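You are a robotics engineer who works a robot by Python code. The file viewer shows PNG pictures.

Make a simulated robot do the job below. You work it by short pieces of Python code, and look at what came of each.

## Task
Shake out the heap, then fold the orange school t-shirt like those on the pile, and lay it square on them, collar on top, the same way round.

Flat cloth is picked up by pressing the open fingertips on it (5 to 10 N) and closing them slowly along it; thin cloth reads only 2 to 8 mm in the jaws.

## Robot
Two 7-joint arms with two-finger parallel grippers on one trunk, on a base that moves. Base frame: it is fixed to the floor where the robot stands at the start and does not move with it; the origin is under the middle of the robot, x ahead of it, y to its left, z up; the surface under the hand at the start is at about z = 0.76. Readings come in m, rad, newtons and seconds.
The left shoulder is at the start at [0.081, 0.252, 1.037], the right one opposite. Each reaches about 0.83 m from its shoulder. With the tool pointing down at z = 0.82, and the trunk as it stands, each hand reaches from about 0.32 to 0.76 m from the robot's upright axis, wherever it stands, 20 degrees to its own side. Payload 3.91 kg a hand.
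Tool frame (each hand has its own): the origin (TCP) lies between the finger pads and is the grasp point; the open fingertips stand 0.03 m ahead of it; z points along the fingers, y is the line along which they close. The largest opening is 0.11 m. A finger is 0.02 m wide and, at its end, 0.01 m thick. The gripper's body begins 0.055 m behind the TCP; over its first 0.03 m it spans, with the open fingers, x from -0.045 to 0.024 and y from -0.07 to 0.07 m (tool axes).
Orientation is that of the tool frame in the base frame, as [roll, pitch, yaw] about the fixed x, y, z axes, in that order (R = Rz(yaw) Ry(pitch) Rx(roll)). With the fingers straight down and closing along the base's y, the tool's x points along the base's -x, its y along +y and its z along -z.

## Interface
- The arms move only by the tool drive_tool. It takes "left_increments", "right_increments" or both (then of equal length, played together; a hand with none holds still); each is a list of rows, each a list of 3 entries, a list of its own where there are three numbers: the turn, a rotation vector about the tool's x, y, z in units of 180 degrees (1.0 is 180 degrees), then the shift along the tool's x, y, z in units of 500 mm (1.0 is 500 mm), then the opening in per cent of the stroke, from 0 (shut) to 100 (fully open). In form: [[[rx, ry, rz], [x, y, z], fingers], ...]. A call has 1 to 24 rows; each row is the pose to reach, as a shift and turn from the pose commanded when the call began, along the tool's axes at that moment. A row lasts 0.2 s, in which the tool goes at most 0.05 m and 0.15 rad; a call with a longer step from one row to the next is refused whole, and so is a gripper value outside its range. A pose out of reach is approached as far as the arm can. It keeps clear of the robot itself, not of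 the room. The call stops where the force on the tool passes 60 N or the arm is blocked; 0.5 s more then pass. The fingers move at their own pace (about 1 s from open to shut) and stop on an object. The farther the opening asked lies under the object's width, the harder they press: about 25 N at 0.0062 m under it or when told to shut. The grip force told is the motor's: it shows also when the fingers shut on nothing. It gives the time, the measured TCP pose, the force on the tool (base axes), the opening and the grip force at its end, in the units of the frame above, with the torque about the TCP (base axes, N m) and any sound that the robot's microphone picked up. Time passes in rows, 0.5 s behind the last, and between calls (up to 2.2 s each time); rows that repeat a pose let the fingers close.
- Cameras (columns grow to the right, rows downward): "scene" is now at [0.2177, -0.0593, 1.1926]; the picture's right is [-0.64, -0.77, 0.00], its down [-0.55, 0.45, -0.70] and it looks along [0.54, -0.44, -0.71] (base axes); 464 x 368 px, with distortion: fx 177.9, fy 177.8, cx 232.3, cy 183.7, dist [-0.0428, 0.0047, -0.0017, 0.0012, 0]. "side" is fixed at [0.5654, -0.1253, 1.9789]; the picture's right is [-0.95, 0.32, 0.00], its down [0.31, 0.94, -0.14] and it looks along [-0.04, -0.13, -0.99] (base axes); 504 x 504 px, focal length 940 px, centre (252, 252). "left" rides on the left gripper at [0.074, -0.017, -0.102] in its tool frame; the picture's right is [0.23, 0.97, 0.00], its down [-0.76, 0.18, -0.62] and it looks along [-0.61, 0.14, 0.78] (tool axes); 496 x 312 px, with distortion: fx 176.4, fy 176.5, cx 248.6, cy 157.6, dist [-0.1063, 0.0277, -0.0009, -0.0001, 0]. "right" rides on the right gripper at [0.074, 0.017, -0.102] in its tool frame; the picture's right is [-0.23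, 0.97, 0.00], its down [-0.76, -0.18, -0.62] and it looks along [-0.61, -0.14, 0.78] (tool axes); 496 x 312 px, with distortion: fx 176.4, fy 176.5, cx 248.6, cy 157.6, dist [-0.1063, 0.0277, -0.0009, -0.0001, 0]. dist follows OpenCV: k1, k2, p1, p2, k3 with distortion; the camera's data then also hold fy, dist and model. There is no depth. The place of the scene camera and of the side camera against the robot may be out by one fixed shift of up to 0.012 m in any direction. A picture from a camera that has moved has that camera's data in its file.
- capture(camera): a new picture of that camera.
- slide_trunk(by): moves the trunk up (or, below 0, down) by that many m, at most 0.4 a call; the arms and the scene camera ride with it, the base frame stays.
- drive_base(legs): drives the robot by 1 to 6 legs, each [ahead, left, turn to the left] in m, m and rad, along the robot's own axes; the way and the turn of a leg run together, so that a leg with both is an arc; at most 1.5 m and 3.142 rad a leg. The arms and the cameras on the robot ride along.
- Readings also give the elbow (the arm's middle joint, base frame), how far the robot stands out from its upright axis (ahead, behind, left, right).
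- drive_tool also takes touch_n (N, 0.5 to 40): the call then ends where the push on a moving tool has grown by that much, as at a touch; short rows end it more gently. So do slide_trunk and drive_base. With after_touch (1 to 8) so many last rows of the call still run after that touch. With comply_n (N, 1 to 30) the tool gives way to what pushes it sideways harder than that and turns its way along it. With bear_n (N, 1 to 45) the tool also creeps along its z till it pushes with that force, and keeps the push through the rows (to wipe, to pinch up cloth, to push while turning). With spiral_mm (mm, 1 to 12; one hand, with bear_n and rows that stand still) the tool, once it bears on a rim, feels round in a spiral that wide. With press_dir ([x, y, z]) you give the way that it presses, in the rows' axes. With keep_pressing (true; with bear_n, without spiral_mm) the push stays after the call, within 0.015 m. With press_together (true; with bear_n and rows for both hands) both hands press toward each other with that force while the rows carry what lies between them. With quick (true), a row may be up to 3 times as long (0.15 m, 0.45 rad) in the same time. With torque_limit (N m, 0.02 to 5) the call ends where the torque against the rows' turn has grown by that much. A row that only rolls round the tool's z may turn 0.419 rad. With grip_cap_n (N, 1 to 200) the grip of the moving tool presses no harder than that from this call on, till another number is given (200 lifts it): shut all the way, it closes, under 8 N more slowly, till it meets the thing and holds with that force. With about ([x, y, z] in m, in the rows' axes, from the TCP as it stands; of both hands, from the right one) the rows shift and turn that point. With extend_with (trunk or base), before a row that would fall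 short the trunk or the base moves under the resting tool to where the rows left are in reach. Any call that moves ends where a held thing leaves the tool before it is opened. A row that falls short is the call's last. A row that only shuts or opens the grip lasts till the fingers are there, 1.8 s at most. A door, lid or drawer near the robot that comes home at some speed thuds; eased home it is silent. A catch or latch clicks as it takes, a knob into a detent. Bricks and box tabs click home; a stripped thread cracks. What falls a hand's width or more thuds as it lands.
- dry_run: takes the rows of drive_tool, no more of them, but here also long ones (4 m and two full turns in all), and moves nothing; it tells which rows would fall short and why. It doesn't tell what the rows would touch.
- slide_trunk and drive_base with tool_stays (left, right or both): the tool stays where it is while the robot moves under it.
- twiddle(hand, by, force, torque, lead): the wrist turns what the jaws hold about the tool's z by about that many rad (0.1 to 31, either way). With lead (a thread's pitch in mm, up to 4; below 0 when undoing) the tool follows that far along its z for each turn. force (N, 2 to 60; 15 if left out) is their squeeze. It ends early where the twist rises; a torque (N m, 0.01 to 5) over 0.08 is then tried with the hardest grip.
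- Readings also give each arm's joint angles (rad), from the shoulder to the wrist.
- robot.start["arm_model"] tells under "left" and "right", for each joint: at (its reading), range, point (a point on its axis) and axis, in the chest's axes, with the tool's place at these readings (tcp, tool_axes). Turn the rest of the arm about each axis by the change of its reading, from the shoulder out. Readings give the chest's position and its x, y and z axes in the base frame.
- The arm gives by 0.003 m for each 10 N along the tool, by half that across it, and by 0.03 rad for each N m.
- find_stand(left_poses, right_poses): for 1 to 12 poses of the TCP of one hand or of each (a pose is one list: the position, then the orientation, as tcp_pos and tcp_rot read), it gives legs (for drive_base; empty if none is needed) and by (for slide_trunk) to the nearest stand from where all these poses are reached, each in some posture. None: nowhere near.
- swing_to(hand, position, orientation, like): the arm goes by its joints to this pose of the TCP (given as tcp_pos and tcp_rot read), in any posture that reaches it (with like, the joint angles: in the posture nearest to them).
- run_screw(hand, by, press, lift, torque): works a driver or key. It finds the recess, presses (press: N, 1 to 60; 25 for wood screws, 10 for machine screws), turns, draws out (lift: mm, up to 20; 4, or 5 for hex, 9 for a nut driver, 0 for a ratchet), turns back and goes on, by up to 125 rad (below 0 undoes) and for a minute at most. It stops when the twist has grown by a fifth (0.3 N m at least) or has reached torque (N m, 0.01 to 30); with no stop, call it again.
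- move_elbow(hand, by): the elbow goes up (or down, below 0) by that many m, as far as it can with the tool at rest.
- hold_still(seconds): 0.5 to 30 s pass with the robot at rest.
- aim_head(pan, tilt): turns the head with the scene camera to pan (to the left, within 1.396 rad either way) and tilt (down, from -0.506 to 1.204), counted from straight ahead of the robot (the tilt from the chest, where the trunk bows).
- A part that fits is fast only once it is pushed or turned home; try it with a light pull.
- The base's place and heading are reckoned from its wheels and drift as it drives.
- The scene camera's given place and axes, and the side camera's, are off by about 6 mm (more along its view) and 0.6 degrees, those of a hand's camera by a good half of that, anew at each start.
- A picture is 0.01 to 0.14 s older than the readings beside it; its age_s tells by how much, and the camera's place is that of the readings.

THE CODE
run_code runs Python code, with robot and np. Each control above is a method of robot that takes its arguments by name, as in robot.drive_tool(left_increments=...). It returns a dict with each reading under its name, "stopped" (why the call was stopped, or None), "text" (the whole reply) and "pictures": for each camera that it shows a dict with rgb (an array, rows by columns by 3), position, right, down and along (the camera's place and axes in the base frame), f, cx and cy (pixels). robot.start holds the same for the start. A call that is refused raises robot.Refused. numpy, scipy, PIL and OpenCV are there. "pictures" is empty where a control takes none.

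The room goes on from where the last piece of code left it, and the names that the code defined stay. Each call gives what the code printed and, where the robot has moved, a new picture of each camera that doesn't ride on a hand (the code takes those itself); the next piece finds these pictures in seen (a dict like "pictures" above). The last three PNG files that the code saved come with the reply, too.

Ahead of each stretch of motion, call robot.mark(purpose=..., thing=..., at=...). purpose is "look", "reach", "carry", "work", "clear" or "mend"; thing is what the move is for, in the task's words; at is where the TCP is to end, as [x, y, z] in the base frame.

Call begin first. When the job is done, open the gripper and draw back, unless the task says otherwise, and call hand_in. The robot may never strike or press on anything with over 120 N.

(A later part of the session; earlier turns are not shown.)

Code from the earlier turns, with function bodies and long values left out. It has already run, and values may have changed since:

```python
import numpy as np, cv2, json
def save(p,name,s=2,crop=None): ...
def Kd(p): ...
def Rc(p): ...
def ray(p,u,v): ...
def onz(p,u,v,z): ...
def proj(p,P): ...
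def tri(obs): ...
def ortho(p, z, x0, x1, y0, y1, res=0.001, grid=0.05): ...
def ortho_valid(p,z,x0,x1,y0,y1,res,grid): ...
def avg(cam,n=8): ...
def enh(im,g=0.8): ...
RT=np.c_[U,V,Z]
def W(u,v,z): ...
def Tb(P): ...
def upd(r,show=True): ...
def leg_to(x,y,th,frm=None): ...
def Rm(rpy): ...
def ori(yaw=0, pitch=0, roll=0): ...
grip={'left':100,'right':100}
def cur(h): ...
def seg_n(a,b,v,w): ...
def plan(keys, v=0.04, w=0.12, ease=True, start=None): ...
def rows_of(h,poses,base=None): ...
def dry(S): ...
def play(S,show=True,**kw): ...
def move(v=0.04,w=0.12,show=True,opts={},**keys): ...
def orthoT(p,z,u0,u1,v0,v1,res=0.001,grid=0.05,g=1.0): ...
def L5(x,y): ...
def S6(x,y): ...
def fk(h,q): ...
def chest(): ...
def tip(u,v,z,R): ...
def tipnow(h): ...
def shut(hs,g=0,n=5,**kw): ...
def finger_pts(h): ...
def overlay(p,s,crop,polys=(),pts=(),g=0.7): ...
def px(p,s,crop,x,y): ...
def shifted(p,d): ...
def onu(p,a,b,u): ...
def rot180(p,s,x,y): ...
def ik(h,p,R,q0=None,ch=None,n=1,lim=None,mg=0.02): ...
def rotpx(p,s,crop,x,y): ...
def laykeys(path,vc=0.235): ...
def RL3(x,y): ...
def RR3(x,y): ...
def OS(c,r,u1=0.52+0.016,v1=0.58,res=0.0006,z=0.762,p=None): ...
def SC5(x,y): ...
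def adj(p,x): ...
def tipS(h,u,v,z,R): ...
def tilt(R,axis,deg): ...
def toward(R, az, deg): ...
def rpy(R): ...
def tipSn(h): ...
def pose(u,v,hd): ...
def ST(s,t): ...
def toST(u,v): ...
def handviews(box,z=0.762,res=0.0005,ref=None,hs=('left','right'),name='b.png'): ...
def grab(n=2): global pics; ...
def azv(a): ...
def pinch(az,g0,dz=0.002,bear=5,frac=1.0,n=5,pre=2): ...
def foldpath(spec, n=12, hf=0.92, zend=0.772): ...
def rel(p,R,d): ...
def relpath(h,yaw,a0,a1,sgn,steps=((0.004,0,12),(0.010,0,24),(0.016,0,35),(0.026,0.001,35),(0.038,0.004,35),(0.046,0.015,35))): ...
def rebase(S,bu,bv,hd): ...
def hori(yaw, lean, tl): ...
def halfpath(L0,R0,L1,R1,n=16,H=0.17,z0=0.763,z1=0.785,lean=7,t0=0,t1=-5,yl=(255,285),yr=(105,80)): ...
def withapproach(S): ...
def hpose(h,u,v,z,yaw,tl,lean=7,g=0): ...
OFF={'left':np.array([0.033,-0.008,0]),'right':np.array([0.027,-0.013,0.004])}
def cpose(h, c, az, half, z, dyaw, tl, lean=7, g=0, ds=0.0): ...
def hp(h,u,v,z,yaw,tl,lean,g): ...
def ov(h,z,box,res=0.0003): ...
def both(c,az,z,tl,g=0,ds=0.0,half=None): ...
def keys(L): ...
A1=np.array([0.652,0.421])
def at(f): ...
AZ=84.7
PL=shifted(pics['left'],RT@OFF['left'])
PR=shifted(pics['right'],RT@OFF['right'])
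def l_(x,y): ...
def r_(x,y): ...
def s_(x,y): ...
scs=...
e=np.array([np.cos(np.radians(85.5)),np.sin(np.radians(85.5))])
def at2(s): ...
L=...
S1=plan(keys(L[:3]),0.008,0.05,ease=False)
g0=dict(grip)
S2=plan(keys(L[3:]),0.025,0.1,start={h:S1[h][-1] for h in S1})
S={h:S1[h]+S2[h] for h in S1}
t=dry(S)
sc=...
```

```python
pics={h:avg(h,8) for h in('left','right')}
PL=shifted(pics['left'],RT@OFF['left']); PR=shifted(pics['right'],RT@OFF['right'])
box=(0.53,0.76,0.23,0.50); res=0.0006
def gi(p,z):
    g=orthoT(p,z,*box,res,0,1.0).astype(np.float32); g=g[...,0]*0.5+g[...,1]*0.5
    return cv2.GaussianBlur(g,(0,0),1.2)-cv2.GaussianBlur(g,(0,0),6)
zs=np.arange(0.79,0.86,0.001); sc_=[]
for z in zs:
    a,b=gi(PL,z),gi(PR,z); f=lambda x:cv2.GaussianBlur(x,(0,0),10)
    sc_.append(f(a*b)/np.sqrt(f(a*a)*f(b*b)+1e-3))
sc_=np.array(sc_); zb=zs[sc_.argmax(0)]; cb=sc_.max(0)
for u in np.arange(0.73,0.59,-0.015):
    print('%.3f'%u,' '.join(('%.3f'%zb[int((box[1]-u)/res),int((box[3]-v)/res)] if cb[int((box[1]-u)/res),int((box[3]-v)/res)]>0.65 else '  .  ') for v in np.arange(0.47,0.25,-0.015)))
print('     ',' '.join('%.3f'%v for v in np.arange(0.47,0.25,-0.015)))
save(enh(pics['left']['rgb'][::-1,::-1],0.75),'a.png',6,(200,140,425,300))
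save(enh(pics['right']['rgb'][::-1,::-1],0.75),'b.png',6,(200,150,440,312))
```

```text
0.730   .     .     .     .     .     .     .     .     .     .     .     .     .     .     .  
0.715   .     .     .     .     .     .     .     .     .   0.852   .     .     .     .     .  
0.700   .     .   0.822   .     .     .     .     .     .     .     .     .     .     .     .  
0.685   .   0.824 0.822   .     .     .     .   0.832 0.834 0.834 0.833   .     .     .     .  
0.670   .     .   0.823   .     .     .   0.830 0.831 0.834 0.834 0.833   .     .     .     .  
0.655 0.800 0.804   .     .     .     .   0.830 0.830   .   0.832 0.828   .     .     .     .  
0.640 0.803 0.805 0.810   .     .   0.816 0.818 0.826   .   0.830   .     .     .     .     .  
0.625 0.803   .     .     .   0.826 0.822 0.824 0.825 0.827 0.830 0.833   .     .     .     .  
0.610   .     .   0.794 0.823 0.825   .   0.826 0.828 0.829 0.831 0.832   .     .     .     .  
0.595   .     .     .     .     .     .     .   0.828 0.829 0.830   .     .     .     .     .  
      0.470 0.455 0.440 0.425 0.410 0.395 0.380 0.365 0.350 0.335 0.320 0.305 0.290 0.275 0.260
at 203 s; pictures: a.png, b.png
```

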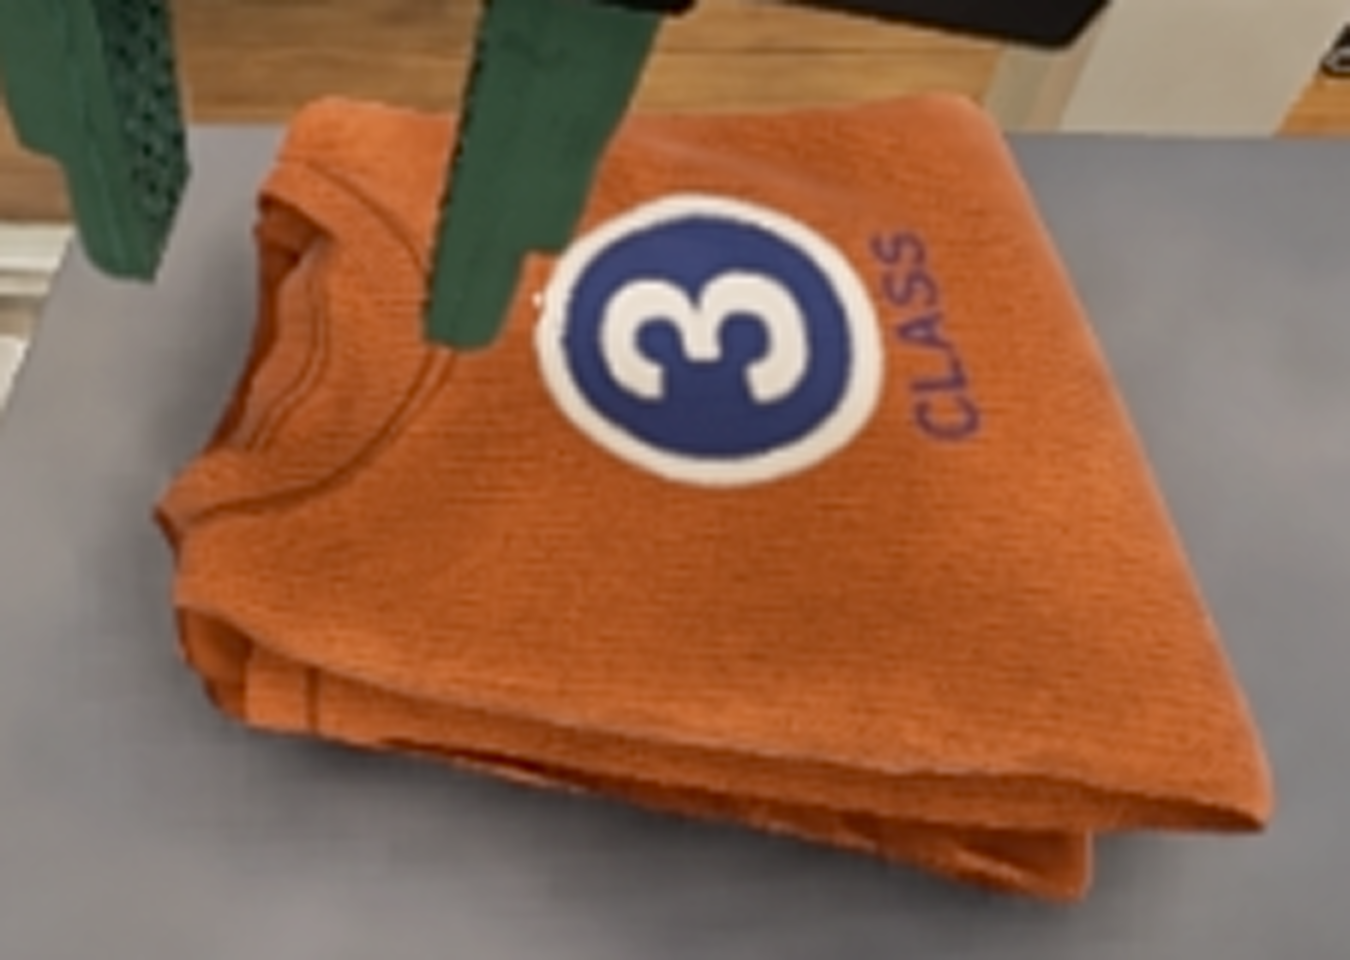

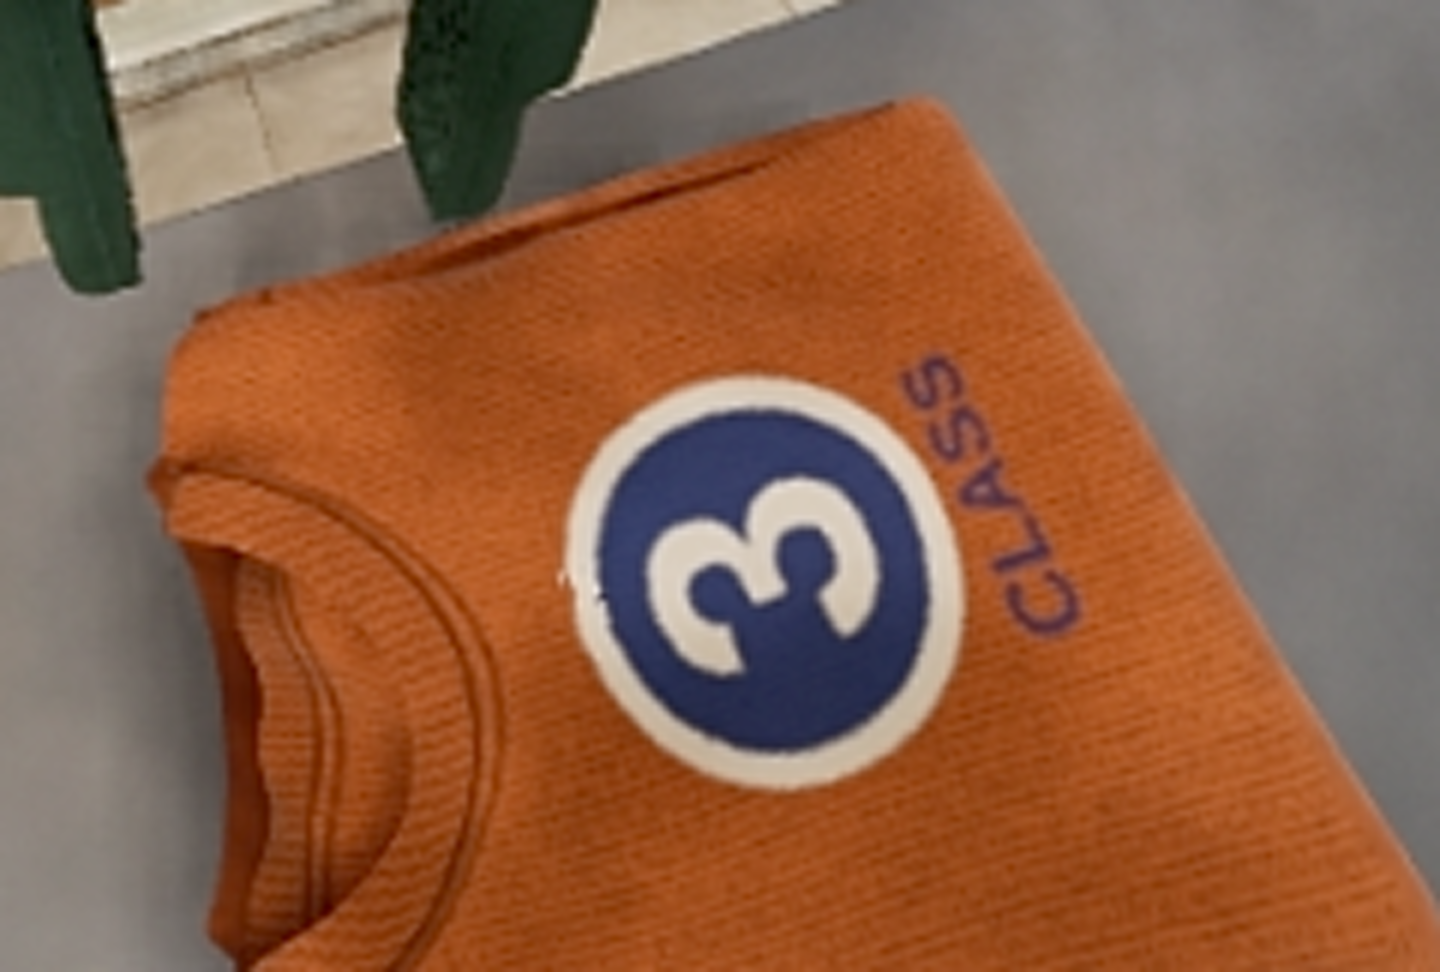

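```python
a,b=both((0.60,0.20),87,1.0,5,100,0,0.13)
S=plan({'left':[a],'right':[b]},0.035,0.1)
t=dry(S); print(len(S['left']),t)
if 'short' not in t:
    robot.mark(purpose='clear',thing='hands back from the pile',at=[float(x) for x in b[0]])
    r=play(S)
    print(tipSn('left'),tipSn('right'))
    grab(4)
    sc=avg('scene',6); save(enh(sc['rgb'],0.7),'b.png',10,(210,115,305,205))
```

```text
9 every row is in reach
t 205.2 stopped None
left tab [0.4332 0.2029 1.0309] F [0.5, 0.1, 0.2] gap 0.11 gf 0.0 q [2.618, 0.651, -1.536, 1.995, -1.155, 1.564, 2.911]
right tab [0.7075 0.2039 1.0259] F [0.1, 0.3, 0.1] gap 0.1094 gf 0.1 q [2.327, 0.778, -1.199, 2.066, -1.271, 1.747, -0.187]
[0.4699 0.2072 1.0012] [0.7293 0.1937 1.0005]
at 205 s; pictures: scene, side, a.png, b.png
```

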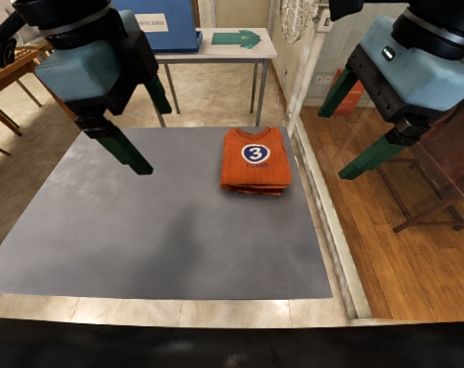

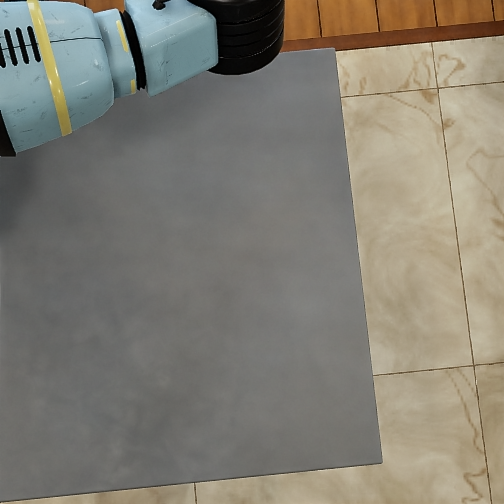

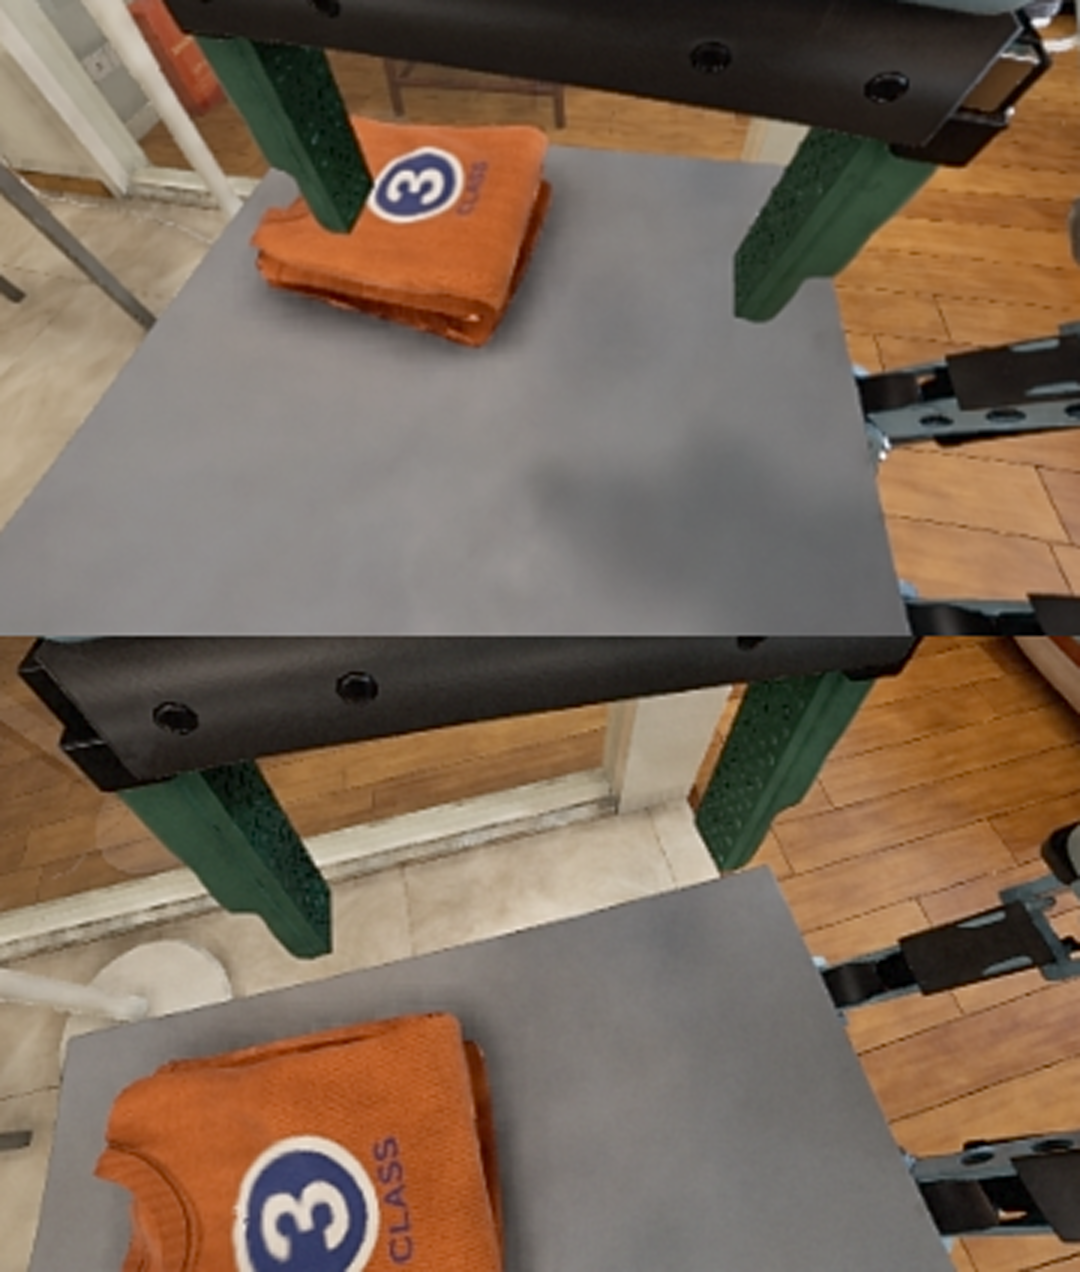

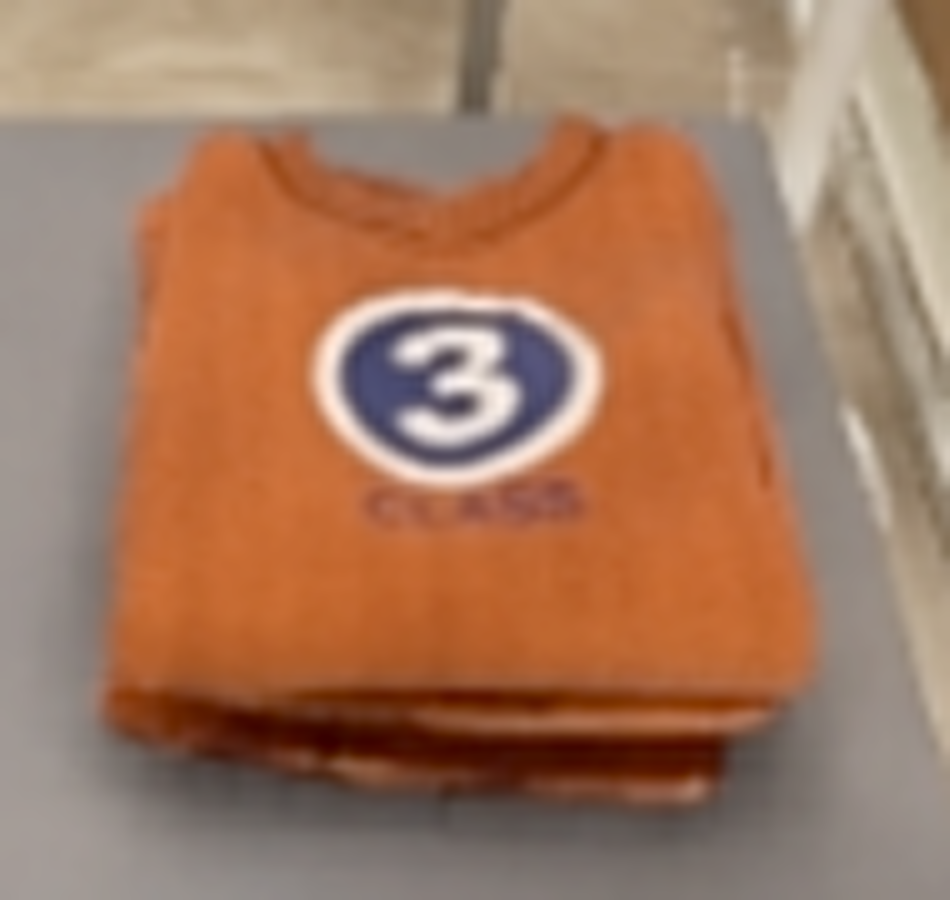

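Request:
hand_in()

```text
Handed in.
```

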